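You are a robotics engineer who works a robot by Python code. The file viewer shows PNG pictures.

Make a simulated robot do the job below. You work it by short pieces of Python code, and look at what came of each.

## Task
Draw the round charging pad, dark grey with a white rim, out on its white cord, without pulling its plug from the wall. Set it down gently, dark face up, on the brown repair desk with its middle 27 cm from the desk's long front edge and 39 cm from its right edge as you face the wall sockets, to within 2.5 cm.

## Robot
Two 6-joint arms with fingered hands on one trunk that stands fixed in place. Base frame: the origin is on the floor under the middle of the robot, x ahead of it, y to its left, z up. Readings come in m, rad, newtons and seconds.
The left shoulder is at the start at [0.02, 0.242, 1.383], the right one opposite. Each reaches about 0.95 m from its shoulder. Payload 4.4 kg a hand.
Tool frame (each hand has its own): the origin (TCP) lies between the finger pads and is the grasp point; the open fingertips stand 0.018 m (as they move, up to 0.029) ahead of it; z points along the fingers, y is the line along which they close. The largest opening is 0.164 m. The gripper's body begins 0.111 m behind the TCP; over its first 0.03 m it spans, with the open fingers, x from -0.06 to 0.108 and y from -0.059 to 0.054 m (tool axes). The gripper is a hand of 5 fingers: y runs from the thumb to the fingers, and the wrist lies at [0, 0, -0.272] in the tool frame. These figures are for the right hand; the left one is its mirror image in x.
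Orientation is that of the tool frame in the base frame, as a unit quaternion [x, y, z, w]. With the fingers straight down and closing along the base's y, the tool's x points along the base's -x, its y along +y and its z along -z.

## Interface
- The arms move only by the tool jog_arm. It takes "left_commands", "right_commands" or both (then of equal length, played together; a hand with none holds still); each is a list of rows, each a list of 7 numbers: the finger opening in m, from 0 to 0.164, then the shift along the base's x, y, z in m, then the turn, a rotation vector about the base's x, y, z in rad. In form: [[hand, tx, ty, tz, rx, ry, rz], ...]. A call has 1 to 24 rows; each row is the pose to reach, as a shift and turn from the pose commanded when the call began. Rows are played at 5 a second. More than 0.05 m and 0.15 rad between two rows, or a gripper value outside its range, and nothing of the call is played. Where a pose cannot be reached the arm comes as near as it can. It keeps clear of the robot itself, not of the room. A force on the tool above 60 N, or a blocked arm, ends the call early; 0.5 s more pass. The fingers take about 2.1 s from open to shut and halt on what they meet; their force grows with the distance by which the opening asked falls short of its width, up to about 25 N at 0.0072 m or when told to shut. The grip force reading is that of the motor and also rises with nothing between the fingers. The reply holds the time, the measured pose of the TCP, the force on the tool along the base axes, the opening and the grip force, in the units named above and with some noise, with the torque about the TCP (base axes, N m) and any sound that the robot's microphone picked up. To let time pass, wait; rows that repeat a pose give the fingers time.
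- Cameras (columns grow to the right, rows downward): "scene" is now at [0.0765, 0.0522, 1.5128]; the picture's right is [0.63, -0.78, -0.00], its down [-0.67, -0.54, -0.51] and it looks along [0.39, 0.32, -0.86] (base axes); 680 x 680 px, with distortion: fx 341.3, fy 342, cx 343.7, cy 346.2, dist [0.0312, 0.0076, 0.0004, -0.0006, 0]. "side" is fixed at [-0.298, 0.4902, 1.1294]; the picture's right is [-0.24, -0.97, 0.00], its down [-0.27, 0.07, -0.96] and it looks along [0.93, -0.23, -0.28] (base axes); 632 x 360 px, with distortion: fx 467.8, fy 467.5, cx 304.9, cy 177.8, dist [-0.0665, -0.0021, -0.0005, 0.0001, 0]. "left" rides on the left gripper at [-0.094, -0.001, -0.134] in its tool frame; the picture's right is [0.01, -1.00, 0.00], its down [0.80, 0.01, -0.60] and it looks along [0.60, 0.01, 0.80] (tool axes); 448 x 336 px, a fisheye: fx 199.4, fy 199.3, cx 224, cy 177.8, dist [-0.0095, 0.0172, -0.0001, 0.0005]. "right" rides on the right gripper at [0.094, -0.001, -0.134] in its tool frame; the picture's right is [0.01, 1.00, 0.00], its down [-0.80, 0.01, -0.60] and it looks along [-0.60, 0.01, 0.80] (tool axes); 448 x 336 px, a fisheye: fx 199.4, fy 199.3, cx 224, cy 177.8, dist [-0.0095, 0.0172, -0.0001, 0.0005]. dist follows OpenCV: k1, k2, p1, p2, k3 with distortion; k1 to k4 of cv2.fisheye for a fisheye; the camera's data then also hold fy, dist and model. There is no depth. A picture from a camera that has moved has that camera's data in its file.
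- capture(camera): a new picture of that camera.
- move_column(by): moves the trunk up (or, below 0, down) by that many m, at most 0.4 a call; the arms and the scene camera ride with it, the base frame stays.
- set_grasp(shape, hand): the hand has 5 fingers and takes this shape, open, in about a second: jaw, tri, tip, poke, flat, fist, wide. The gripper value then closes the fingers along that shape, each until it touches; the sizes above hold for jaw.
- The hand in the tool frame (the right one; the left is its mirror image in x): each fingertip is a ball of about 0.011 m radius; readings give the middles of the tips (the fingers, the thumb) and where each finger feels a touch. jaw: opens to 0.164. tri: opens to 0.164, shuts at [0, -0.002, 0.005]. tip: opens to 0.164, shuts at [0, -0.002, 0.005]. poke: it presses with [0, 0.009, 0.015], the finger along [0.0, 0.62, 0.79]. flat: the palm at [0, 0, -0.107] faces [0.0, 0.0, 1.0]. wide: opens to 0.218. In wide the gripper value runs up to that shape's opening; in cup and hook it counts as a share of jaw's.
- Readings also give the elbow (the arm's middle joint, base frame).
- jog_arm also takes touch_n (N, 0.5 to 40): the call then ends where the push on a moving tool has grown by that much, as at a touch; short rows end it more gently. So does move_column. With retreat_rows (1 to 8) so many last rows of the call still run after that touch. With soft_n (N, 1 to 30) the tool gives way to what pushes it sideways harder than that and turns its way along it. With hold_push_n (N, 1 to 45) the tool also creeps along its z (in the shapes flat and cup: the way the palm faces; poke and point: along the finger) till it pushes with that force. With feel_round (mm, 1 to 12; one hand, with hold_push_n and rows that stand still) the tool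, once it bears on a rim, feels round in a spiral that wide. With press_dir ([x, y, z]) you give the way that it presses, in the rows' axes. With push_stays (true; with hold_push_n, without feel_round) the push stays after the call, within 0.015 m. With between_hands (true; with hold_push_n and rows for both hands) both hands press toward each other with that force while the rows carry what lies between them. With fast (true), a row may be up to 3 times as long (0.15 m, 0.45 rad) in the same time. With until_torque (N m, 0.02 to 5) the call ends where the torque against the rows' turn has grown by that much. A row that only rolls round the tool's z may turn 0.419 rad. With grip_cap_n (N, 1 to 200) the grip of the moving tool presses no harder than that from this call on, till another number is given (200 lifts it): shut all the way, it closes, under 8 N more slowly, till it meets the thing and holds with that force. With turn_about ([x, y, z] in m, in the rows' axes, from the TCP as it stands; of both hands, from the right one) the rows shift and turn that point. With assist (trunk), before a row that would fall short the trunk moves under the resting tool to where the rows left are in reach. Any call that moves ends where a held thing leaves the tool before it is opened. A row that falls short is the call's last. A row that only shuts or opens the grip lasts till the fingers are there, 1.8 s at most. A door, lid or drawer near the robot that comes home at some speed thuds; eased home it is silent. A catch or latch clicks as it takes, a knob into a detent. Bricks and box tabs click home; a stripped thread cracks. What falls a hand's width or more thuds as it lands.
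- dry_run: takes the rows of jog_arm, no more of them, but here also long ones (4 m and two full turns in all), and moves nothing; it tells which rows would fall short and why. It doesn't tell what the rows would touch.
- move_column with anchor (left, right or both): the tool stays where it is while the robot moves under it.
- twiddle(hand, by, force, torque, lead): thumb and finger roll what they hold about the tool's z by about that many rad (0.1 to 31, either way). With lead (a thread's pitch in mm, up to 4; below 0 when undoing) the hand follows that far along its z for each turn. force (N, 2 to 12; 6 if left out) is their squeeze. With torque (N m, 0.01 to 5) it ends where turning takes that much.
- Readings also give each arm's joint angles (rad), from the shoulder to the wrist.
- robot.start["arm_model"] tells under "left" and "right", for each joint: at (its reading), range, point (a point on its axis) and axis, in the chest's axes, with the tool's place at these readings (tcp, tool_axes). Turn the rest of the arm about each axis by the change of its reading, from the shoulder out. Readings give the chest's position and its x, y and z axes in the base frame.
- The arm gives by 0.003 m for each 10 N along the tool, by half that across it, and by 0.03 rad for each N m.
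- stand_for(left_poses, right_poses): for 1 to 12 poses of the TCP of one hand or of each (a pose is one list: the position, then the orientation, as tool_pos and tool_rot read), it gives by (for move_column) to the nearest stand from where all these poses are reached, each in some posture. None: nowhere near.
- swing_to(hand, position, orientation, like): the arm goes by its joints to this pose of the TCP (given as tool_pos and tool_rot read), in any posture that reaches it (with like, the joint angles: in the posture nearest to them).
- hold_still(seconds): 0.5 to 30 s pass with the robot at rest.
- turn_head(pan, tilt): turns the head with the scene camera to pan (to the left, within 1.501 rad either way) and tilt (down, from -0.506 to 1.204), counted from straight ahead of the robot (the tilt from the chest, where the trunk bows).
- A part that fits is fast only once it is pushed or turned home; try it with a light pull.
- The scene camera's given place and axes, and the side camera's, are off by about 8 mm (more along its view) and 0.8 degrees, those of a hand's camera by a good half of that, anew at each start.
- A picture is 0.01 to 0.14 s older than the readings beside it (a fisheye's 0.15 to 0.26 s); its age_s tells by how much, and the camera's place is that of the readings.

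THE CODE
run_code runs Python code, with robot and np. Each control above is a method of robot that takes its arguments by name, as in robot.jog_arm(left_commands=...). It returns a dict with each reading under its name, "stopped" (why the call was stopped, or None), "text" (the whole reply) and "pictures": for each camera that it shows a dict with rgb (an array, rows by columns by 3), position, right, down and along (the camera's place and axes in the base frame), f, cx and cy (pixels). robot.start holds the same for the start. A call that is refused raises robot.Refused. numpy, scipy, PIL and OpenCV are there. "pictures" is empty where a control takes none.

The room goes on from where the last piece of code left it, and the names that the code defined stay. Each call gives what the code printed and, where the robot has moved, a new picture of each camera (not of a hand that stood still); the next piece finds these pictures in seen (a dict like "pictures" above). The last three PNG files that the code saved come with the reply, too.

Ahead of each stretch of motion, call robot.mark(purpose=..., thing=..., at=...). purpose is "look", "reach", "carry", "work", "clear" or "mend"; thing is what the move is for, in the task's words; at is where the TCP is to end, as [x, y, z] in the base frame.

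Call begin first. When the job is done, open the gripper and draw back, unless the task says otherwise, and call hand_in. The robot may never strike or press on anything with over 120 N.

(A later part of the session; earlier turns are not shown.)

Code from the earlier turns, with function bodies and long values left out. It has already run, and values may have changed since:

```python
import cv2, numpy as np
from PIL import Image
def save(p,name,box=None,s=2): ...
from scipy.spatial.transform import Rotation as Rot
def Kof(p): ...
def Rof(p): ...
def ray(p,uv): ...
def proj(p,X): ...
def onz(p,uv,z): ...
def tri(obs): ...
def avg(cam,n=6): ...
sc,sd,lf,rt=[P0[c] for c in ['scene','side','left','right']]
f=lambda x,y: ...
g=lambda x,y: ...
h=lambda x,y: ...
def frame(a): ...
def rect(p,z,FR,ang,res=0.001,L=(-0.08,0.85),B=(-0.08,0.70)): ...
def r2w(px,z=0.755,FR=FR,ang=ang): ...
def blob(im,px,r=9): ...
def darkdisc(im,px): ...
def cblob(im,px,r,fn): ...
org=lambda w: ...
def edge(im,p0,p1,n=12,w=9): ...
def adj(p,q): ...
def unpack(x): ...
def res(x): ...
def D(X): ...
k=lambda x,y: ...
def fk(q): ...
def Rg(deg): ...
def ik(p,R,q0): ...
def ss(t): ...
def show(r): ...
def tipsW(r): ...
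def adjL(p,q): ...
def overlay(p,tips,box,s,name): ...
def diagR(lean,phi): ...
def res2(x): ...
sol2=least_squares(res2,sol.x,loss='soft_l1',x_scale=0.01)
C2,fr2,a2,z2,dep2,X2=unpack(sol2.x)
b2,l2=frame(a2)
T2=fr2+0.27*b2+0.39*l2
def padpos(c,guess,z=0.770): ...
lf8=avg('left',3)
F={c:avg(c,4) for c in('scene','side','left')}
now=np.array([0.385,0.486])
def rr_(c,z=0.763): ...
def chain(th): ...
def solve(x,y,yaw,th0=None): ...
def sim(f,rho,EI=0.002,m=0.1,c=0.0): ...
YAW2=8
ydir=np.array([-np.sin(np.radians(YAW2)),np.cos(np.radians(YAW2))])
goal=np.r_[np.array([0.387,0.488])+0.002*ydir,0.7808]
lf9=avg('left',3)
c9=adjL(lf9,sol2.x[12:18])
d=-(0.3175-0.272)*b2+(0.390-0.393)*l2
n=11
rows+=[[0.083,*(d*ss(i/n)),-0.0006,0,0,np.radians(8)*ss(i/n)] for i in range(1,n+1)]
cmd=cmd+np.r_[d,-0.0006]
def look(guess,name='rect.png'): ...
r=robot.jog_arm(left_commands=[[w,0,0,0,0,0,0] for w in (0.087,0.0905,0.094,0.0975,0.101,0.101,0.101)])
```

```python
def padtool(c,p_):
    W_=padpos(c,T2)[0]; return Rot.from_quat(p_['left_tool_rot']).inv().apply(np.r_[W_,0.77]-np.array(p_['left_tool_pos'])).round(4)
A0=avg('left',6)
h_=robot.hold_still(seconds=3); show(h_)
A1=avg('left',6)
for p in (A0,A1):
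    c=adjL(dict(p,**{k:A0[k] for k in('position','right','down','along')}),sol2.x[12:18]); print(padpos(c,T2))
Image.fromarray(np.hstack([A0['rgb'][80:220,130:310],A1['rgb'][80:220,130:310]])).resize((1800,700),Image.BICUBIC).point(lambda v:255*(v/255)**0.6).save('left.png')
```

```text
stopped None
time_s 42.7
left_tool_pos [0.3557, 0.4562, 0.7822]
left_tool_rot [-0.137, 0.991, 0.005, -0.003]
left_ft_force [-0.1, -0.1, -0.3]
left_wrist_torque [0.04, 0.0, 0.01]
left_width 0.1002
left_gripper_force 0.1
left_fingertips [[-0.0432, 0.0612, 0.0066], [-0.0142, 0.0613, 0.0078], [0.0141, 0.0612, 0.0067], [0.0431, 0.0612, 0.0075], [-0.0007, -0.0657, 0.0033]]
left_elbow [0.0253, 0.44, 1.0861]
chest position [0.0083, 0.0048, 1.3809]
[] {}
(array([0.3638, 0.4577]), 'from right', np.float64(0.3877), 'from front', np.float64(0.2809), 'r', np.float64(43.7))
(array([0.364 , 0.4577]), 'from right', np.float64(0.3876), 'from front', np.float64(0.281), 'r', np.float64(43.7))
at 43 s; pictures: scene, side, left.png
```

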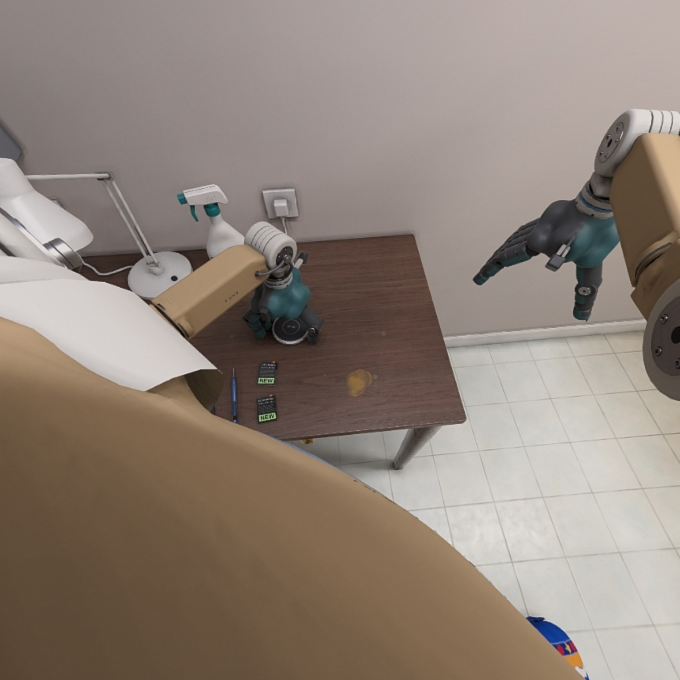

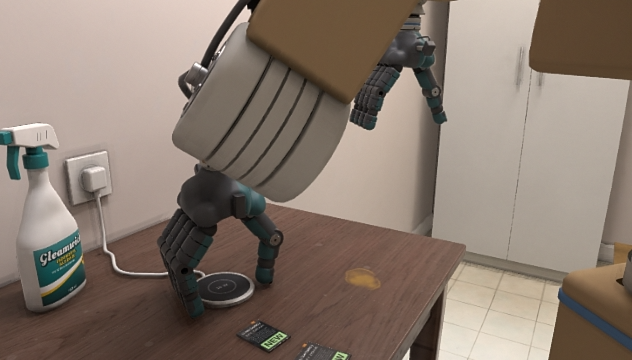

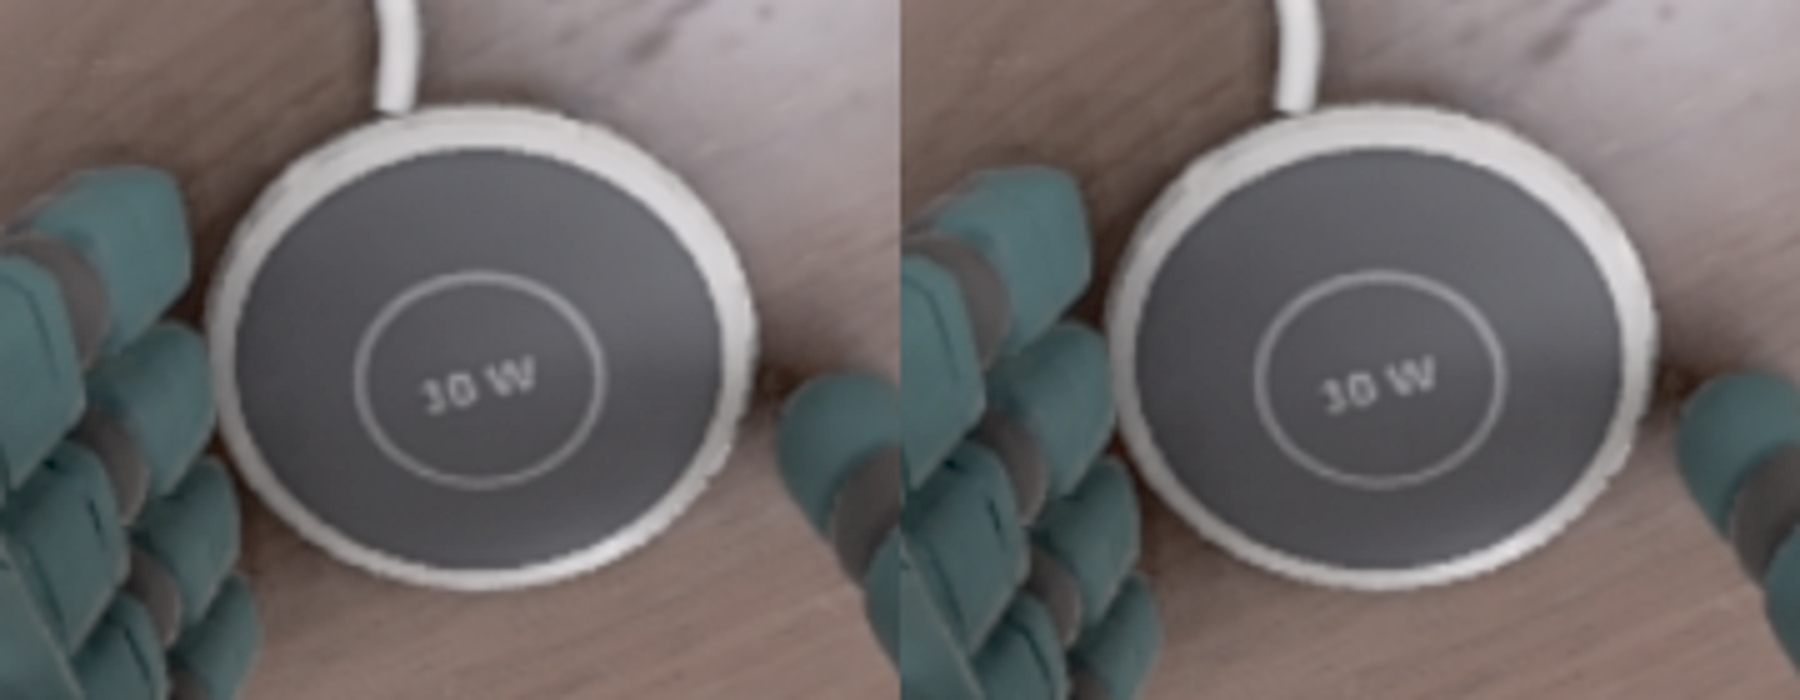

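```python
r=robot.jog_arm(left_commands=[[w,0,0,0,0,0,0] for w in (0.1045,0.108,0.1115,0.115,0.1185,0.122,0.1255,0.1255)]); show(r)
c12=look(T2)
```

```text
stopped None
time_s 45.3
left_tool_pos [0.3557, 0.4562, 0.7822]
left_tool_rot [-0.137, 0.991, 0.005, -0.003]
left_ft_force [0.3, 0.8, -0.3]
left_wrist_torque [-0.01, -0.04, -0.02]
left_width 0.1265
left_gripper_force 0.0
left_fingertips [[-0.0433, 0.073, 0.0071], [-0.0139, 0.0727, 0.0069], [0.014, 0.0727, 0.007], [0.0429, 0.0732, 0.0067], [0.0009, -0.0765, 0.0044]]
left_elbow [0.0253, 0.44, 1.0861]
chest position [0.0083, 0.0048, 1.3809]
["left joints allow a turn about the tool's z of: [1.571, -4.189]"] {}
(array([0.3724, 0.4624]), 'from right', np.float64(0.385), 'from front', np.float64(0.2903), 'r', np.float64(43.7))
at 45 s; pictures: scene, left, side, rect.png
```

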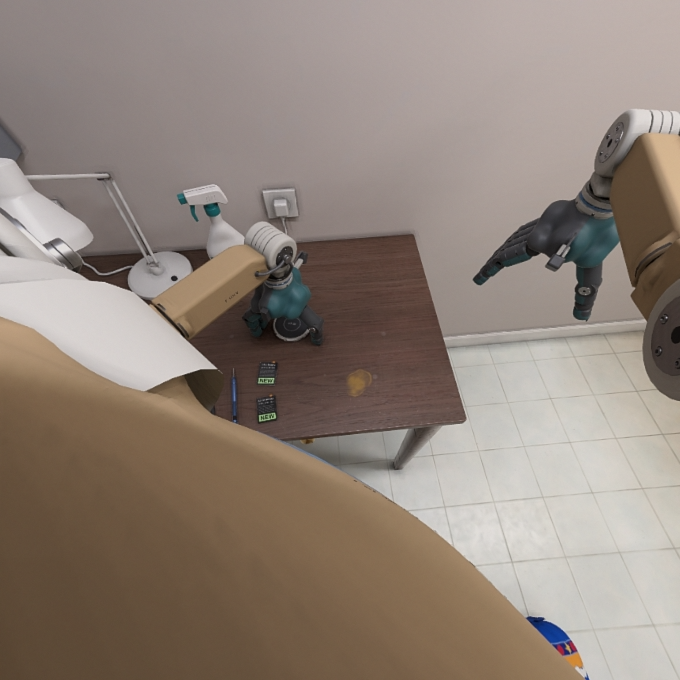

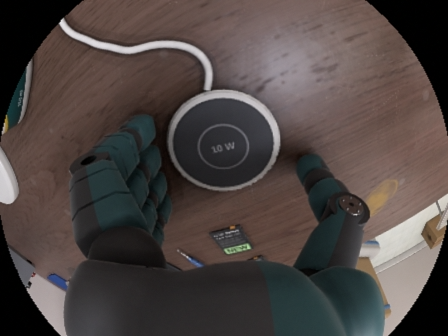

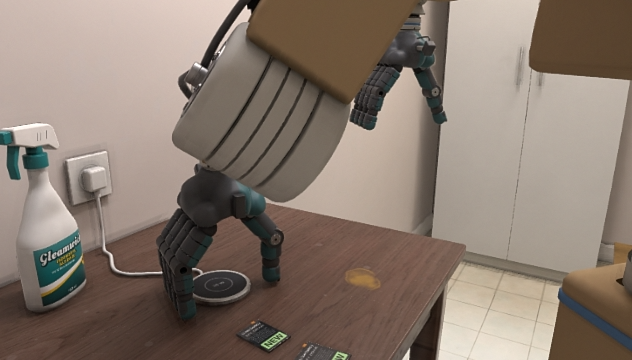

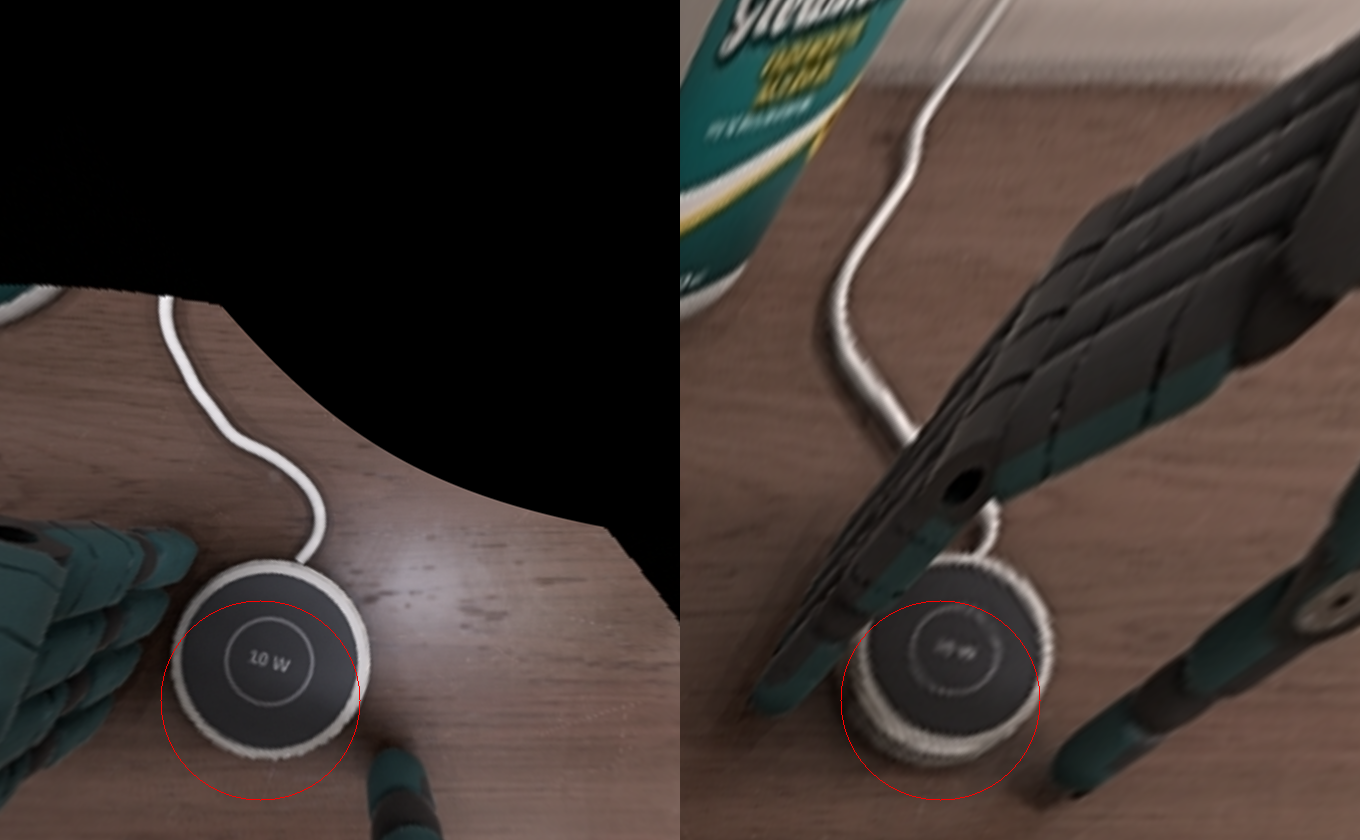

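```python
A0=avg('left',8); B0=avg('side',8)
h_=robot.hold_still(seconds=10); print(h_['time_s'])
A1=avg('left',8); B1=avg('side',8); S1=avg('scene',8)
for p in (A0,A1):
    c=adjL(dict(p,**{k:A0[k] for k in('position','right','down','along')}),sol2.x[12:18]); print(padpos(c,T2+0.02*b2))
print('side',padpos(adj(B1,sol2.x[6:12]),T2+0.02*b2)); print('scene',padpos(adj(S1,sol2.x[:6]),T2+0.02*b2))
dA=np.clip(128+3*(A1['rgb'].astype(int)-A0['rgb']),0,255).astype(np.uint8); dB=np.clip(128+3*(B1['rgb'].astype(int)-B0['rgb']),0,255).astype(np.uint8)
Image.fromarray(np.hstack([dA[0:220,40:320],dB[140:360,40:320]])).resize((1680,660)).save('diff.png')
# strips of the front edge, 0.25 mm a pixel
st=[]
for c in (C2['sc'],C2['sd'],C2['lf'],adjL(F['left'],sol2.x[12:18]),adjL(lf8,sol2.x[12:18])):
    Lr=(0.0,0.4) if len(st)<2 else (0.45,0.85) if len(st)!=3 else (0.05,0.45)
    im=rect(c,z2,fr2,a2,res=0.00025,L=Lr,B=(-0.025,0.025))[:200,:1600].copy(); im[100,::4]=(0,255,0); st.append(im)
Image.fromarray(np.vstack(st)).save('edge.png')
```

```text
55.3
(array([0.3725, 0.4625]), 'from right', np.float64(0.385), 'from front', np.float64(0.2904), 'r', np.float64(43.7))
(array([0.3725, 0.4625]), 'from right', np.float64(0.385), 'from front', np.float64(0.2904), 'r', np.float64(43.7))
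side (array([0.3736, 0.4641]), 'from right', np.float64(0.3854), 'from front', np.float64(0.2924), 'r', np.float64(43.6))
scene (array([0.3722, 0.4632]), 'from right', np.float64(0.3857), 'from front', np.float64(0.2907), 'r', np.float64(42.7))
at 55 s; pictures: scene, side, diff.png, edge.png
```

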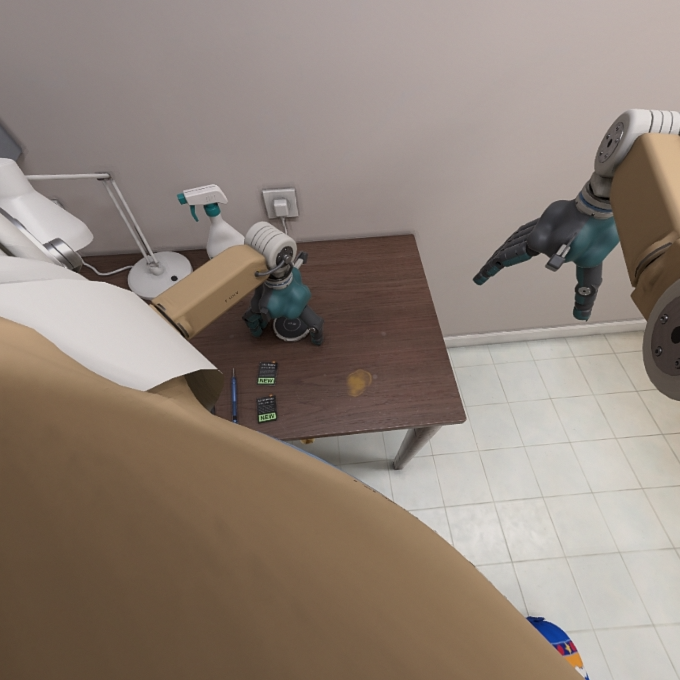

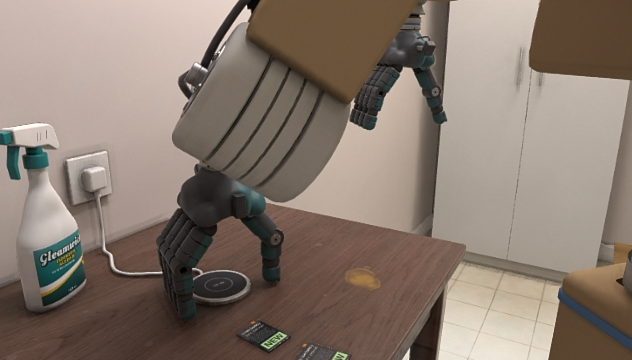

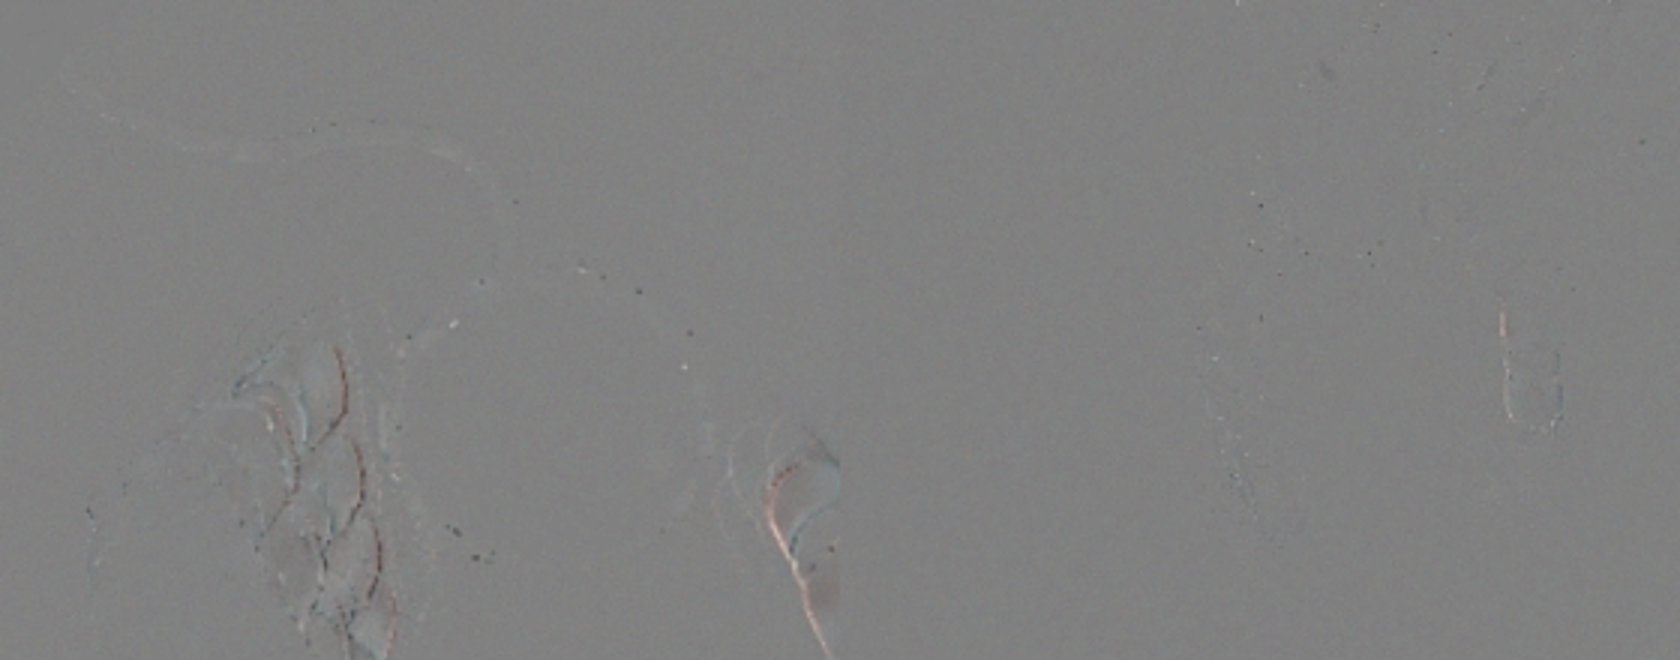

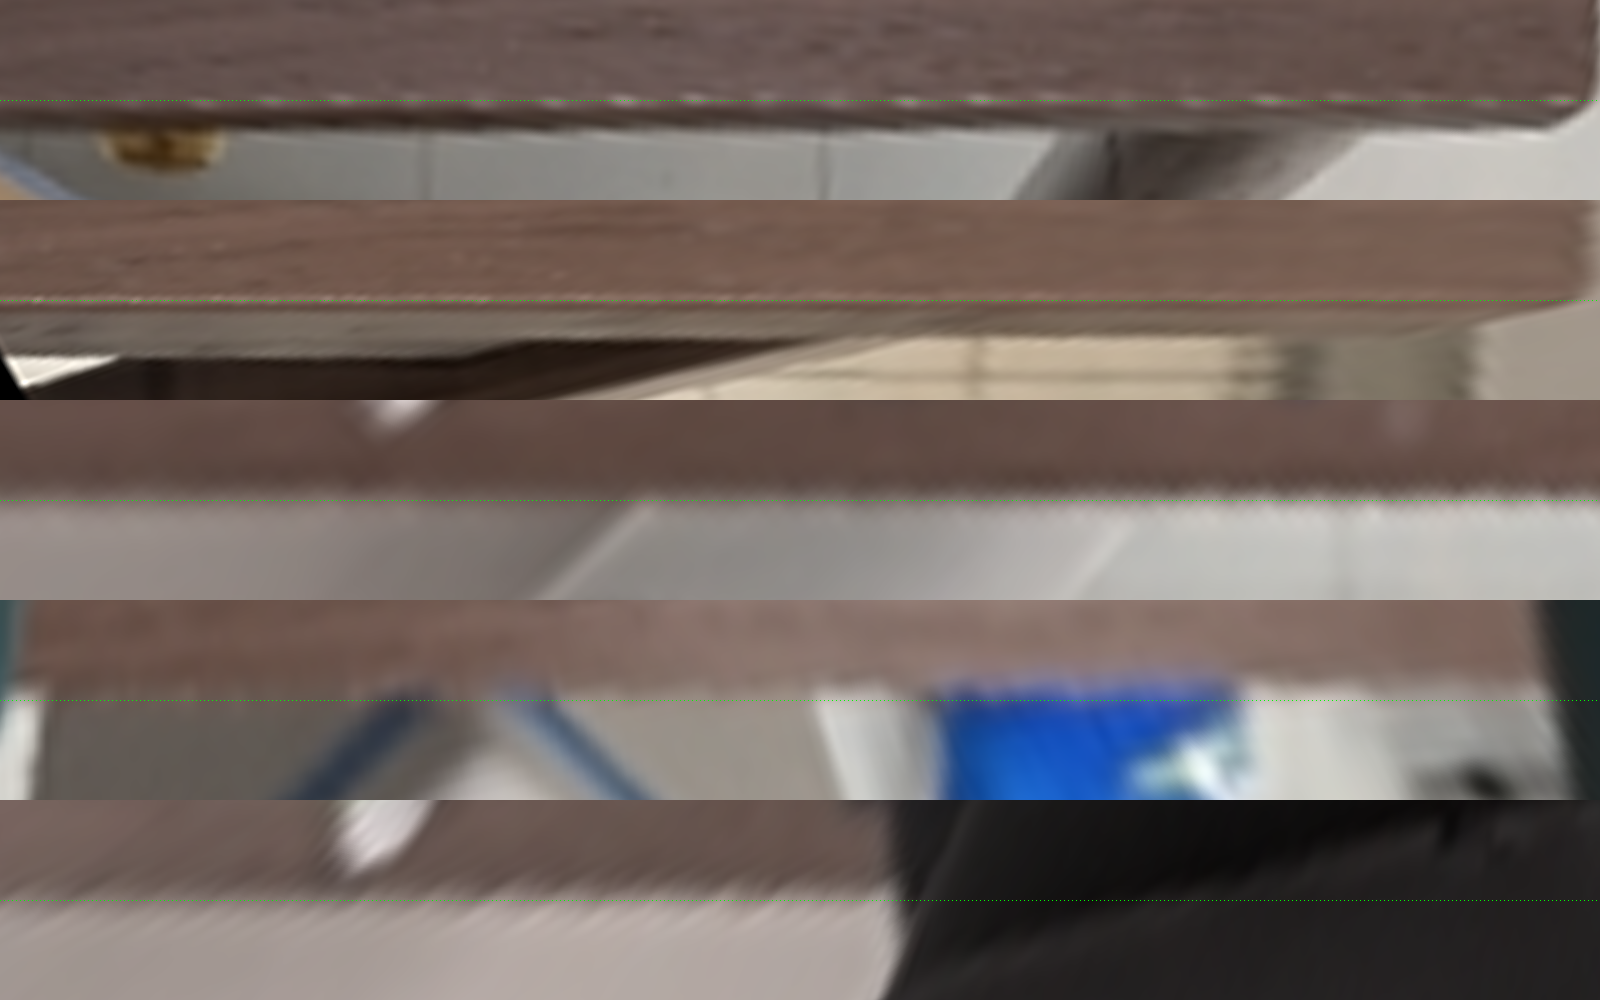

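```python
pm=np.array(h_['left_tool_pos']); psi0=np.radians(15.8)
Pt=np.array([0.3725,0.4640])
def tcp_for(P,psi,rel):   # pad centre at rel in tool x,y
    xt=-np.array([np.cos(psi),np.sin(psi)]); yt=np.array([-np.sin(psi),np.cos(psi)]); return P-rel[0]*xt-rel[1]*yt
rel0=np.array([-(Pt-pm[:2])@np.array([np.cos(psi0),np.sin(psi0)]),(Pt-pm[:2])@np.array([-np.sin(psi0),np.cos(psi0)])]); print(rel0)
psi1=np.radians(-23); rel1=np.array([-0.0285,0.011]); rel2=np.array([-0.0285,0.0158]); Pe=Pt-0.0125*b2+0.003*l2
rows=[]; n=9
for i in range(1,n+1):
    u=ss(i/n); ps=psi0+(psi1-psi0)*u; t_=tcp_for(Pt,ps,rel0+(rel1-rel0)*u); rows.append([0.1255,*(t_-pm[:2]),-0.002*u,0,0,ps-psi0])
tA=tcp_for(Pt,psi1,rel1); psi2=psi1-np.radians(3); tB=tcp_for(Pe,psi2,rel2); n=9
for i in range(1,n+1):
    u=ss(i/n); rows.append([0.1255,*(tA+(tB-tA)*u-pm[:2]),-0.002,0,0,psi1+(psi2-psi1)*u-psi0])
print(robot.dry_run(left_commands=rows)['text'])
robot.mark(purpose="mend",thing="round charging pad",at=[tB[0],tB[1],0.780])
r=robot.jog_arm(left_commands=rows); show(r)
c13=look(T2+0.01*b2)
```

```text
[-0.01828905  0.00293099]
every row is in reach
left fingertips at the last pose, as now bent (base frame): [[0.4, 0.503, 0.772], [0.374, 0.515, 0.772], [0.349, 0.527, 0.772], [0.323, 0.54, 0.772], [0.296, 0.386, 0.773]]
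stopped None
time_s 59.4
left_tool_pos [0.3295, 0.4555, 0.779]
left_tool_rot [0.222, 0.975, 0.004, -0.002]
left_ft_force [0.9, 0.7, -0.5]
left_wrist_torque [0.03, -0.01, 0.03]
left_width 0.125
left_gripper_force 0.0
left_fingertips [[-0.0433, 0.074, 0.0071], [-0.0137, 0.0737, 0.0073], [0.0136, 0.0744, 0.0066], [0.0425, 0.0741, 0.0066], [0.0004, -0.0781, 0.0022]]
left_elbow [-0.0026, 0.4416, 1.0909]
chest position [0.0085, 0.0039, 1.3821]
["left joints allow a turn about the tool's z of: [0.873, -4.887]"] {'left_touch': [[-0.0424, 0.0651, 0.0114], None, None, None, None]}
(array([0.3629, 0.4546]), 'from right', np.float64(0.3862), 'from front', np.float64(0.2781), 'r', np.float64(43.8))
at 59 s; pictures: scene, left, side, rect.png
```

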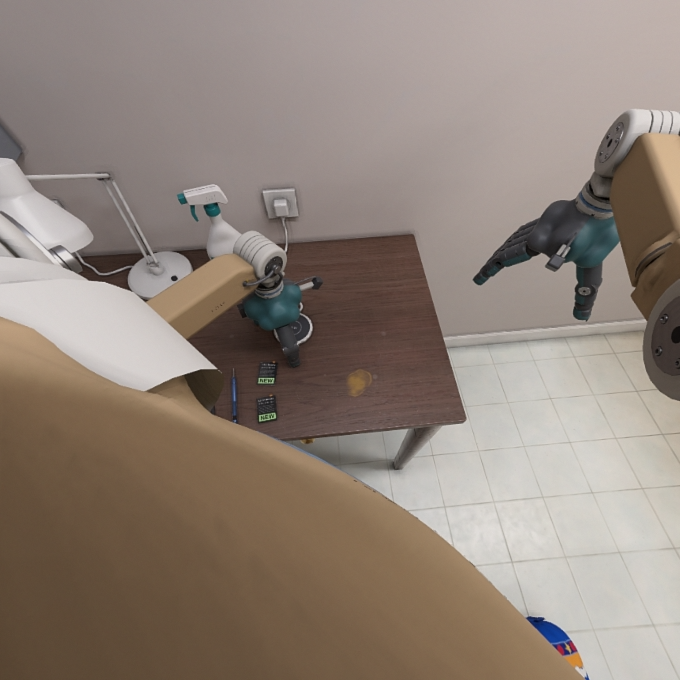

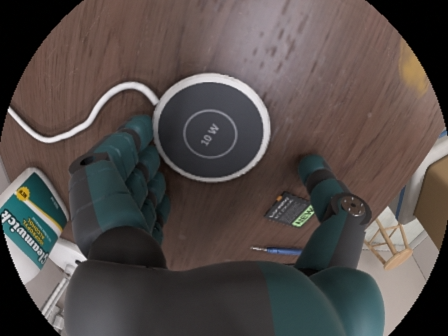

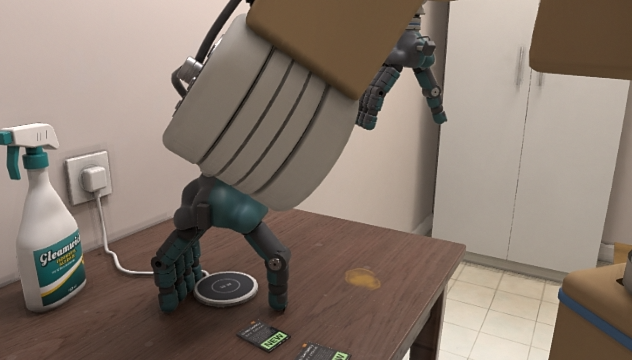

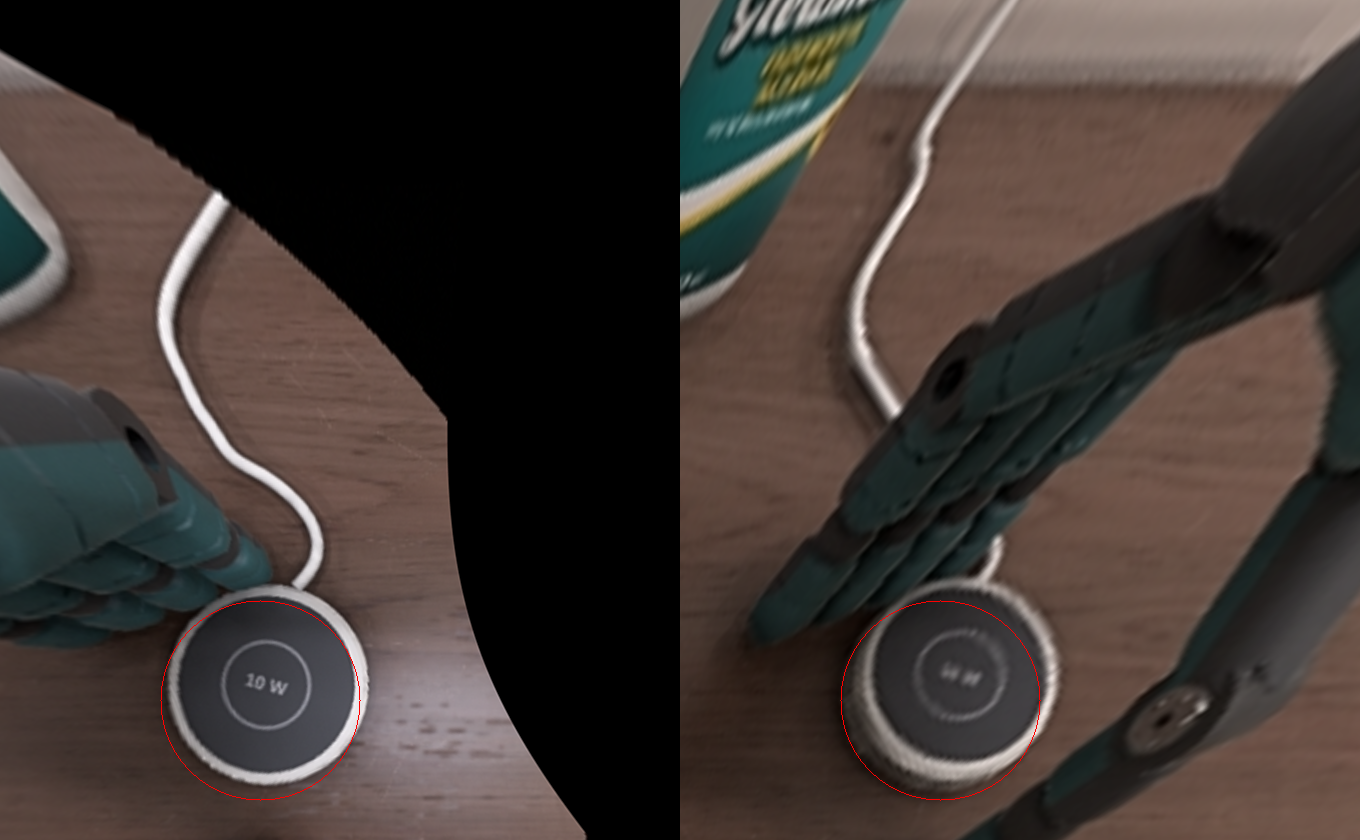

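```python
d=0.0156*b2+0.001*l2; pm=np.array(r['left_tool_pos'])
robot.mark(purpose="clear",thing="round charging pad",at=(pm+np.r_[d,0]).tolist())
r=robot.jog_arm(left_commands=[[0.1255,*(d*i/24),0,0,0,0] for i in range(1,25)]); show(r)
c14=look(T2+0.015*b2); print(padpos(c14[1],T2+0.015*b2))
p=avg('left',4); Image.fromarray(p['rgb'][50:220,90:320]).resize((1380,1020),Image.BICUBIC).point(lambda v:255*(v/255)**0.6).save('left.png')
```

```text
stopped None
time_s 64.6
left_tool_pos [0.3398, 0.4666, 0.7797]
left_tool_rot [0.222, 0.975, 0.004, -0.002]
left_ft_force [0.3, 0.2, 0.0]
left_wrist_torque [-0.01, -0.02, -0.03]
left_width 0.1252
left_gripper_force 0.2
left_fingertips [[-0.0433, 0.074, 0.0071], [-0.0137, 0.0737, 0.0073], [0.0136, 0.0744, 0.0066], [0.0425, 0.0741, 0.0066], [0.0004, -0.0781, 0.0022]]
left_elbow [0.0079, 0.4509, 1.0928]
chest position [0.0086, 0.004, 1.3821]
["left joints allow a turn about the tool's z of: [0.873, -4.887]"] {}
(array([0.37  , 0.4605]), 'from right', np.float64(0.3854), 'from front', np.float64(0.2873), 'r', np.float64(44.1))
(array([0.3729, 0.4601]), 'from right', np.float64(0.383), 'from front', np.float64(0.289), 'r', np.float64(43.7))
at 65 s; pictures: scene, left, side, rect.png, left.png
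```

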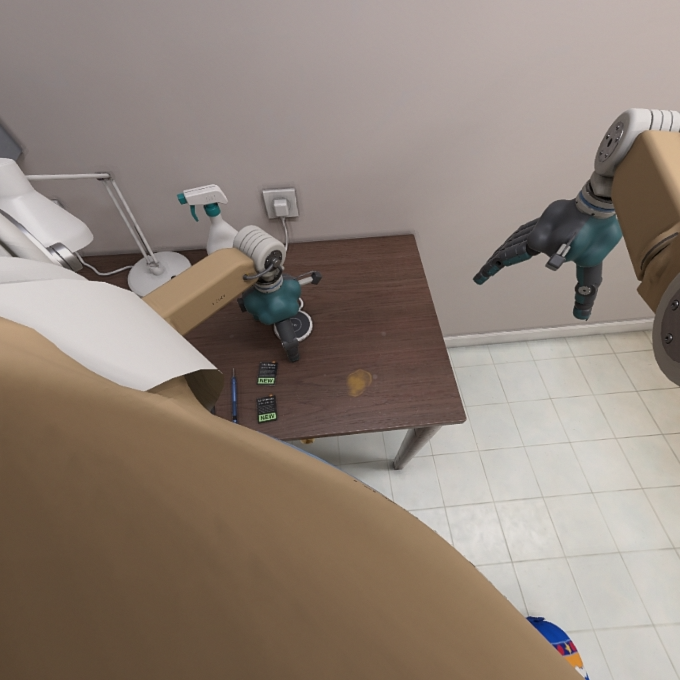

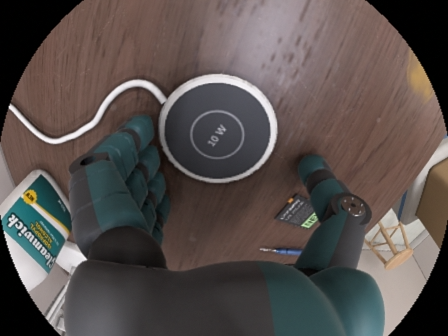

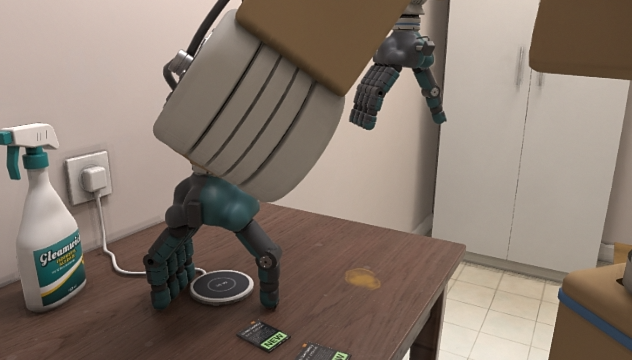

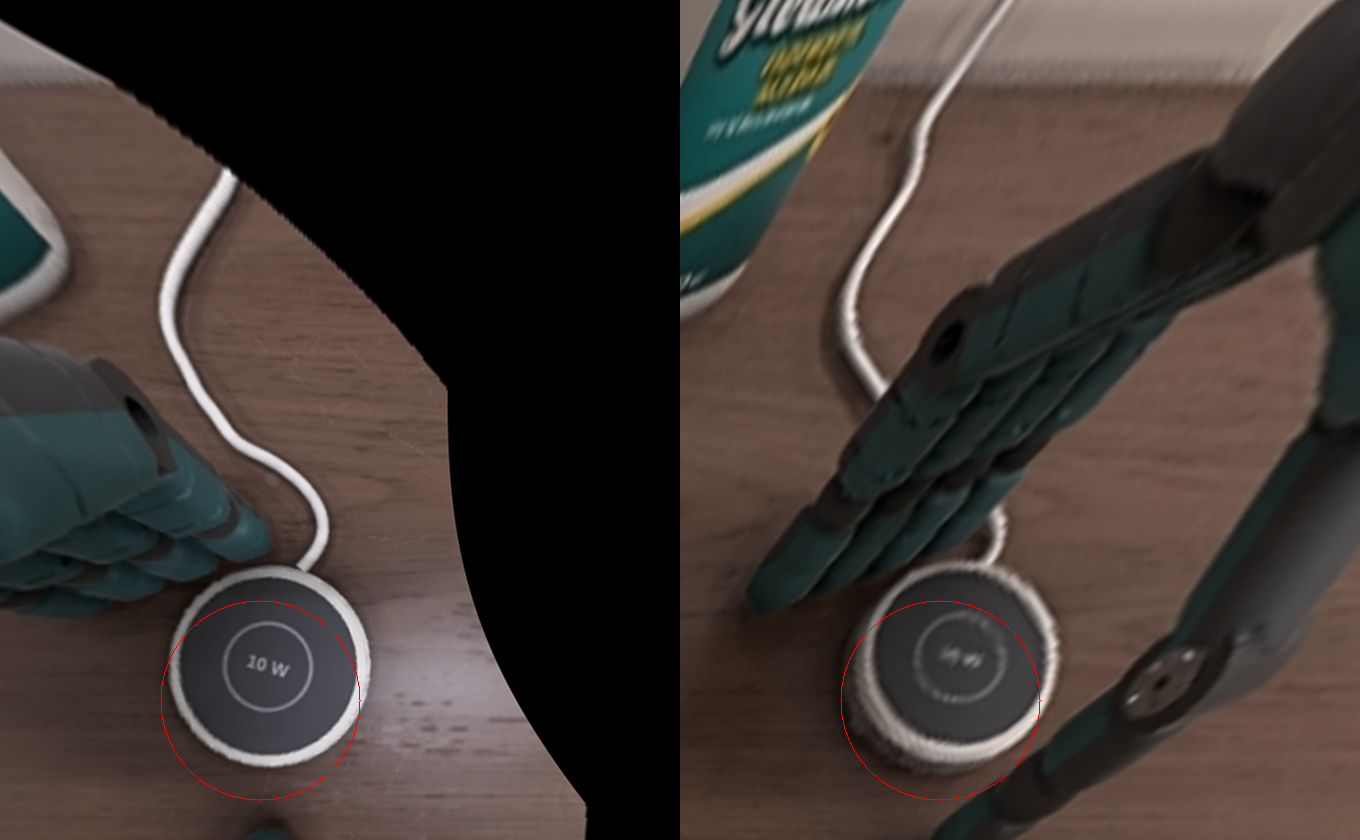

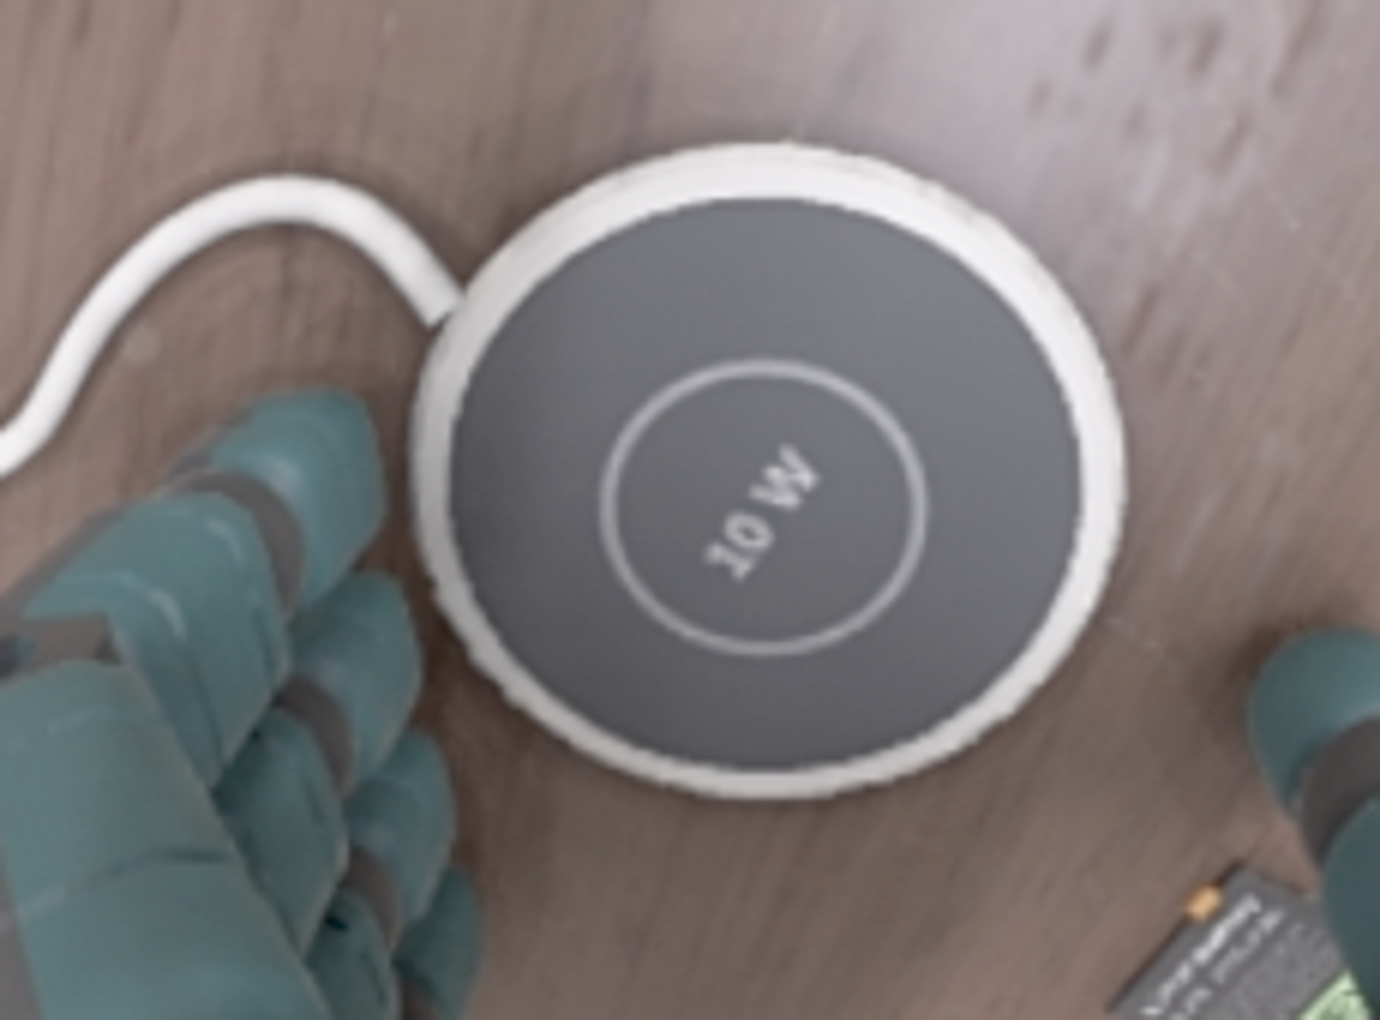

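```python
p=np.array(r['left_tool_pos']); dv=np.array([0.03,-0.035,0.16])
robot.mark(purpose="clear",thing="round charging pad",at=(p+dv).tolist())
n=10; rows=[]
for i in range(1,n+1):
    t=i/n; w=ss((t-0.3)/0.7); rows.append([0.1255+0.0385*w,dv[0]*w,dv[1]*w,dv[2]*ss(t),0,0,0])
r=robot.jog_arm(left_commands=rows); show(r)
for rep in range(2):
    F={c:avg(c,5) for c in('scene','side','left')}
    cs=[adj(F['scene'],sol2.x[:6]),adj(F['side'],sol2.x[6:12]),adjL(F['left'],sol2.x[12:18])]
    for c in cs:
        try: print(padpos(c,T2+0.017*b2))
        except Exception as e: print('hidden',e)
    if rep==0: robot.hold_still(seconds=3)
out=[]
for c in cs:
    im=rect(c,z2,fr2,a2); cv2.rectangle(im,(850,700),(0,int(700-dep2*1000)),(0,255,0),1); cv2.circle(im,(460,430),25,(255,0,0),1); out.append(im)
out.append(rect(C2['lf'],z2,fr2,a2))
Image.fromarray(np.vstack([np.hstack(out[:2]),np.hstack(out[2:])])).save('final.png')
Image.fromarray(np.hstack([sd['rgb'][120:360,0:360],F['side']['rgb'][120:360,0:360]])).resize((1800,600),Image.BICUBIC).save('side.png')
```

```text
stopped None
time_s 67.0
left_tool_pos [0.3698, 0.4327, 0.9385]
left_tool_rot [0.223, 0.975, 0.004, -0.001]
left_ft_force [-1.2, -0.4, 0.4]
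left_wrist_torque [0.02, 0.0, -0.01]
left_width 0.164
left_gripper_force 0.1
left_fingertips [[-0.0439, 0.0935, 0.007], [-0.0147, 0.093, 0.0073], [0.0136, 0.0928, 0.0077], [0.0429, 0.0926, 0.0066], [0.0004, -0.097, 0.0032]]
left_elbow [0.0509, 0.5001, 1.1436]
chest position [0.009, 0.0057, 1.3812]
["left joints allow a turn about the tool's z of: [1.222, -4.712]"] {}
(array([0.3726, 0.4598]), 'from right', np.float64(0.383), 'from front', np.float64(0.2886), 'r', np.float64(43.6))
(array([0.3729, 0.46  ]), 'from right', np.float64(0.383), 'from front', np.float64(0.289), 'r', np.float64(43.6))
(array([0.3704, 0.4591]), 'from right', np.float64(0.3841), 'from front', np.float64(0.2866), 'r', np.float64(43.9))
(array([0.3725, 0.4598]), 'from right', np.float64(0.3831), 'from front', np.float64(0.2886), 'r', np.float64(43.6))
(array([0.3729, 0.46  ]), 'from right', np.float64(0.383), 'from front', np.float64(0.289), 'r', np.float64(43.6))
(array([0.3706, 0.4601]), 'from right', np.float64(0.3847), 'from front', np.float64(0.2874), 'r', np.float64(43.7))
at 70 s; pictures: scene, left, side, final.png, side.png
```

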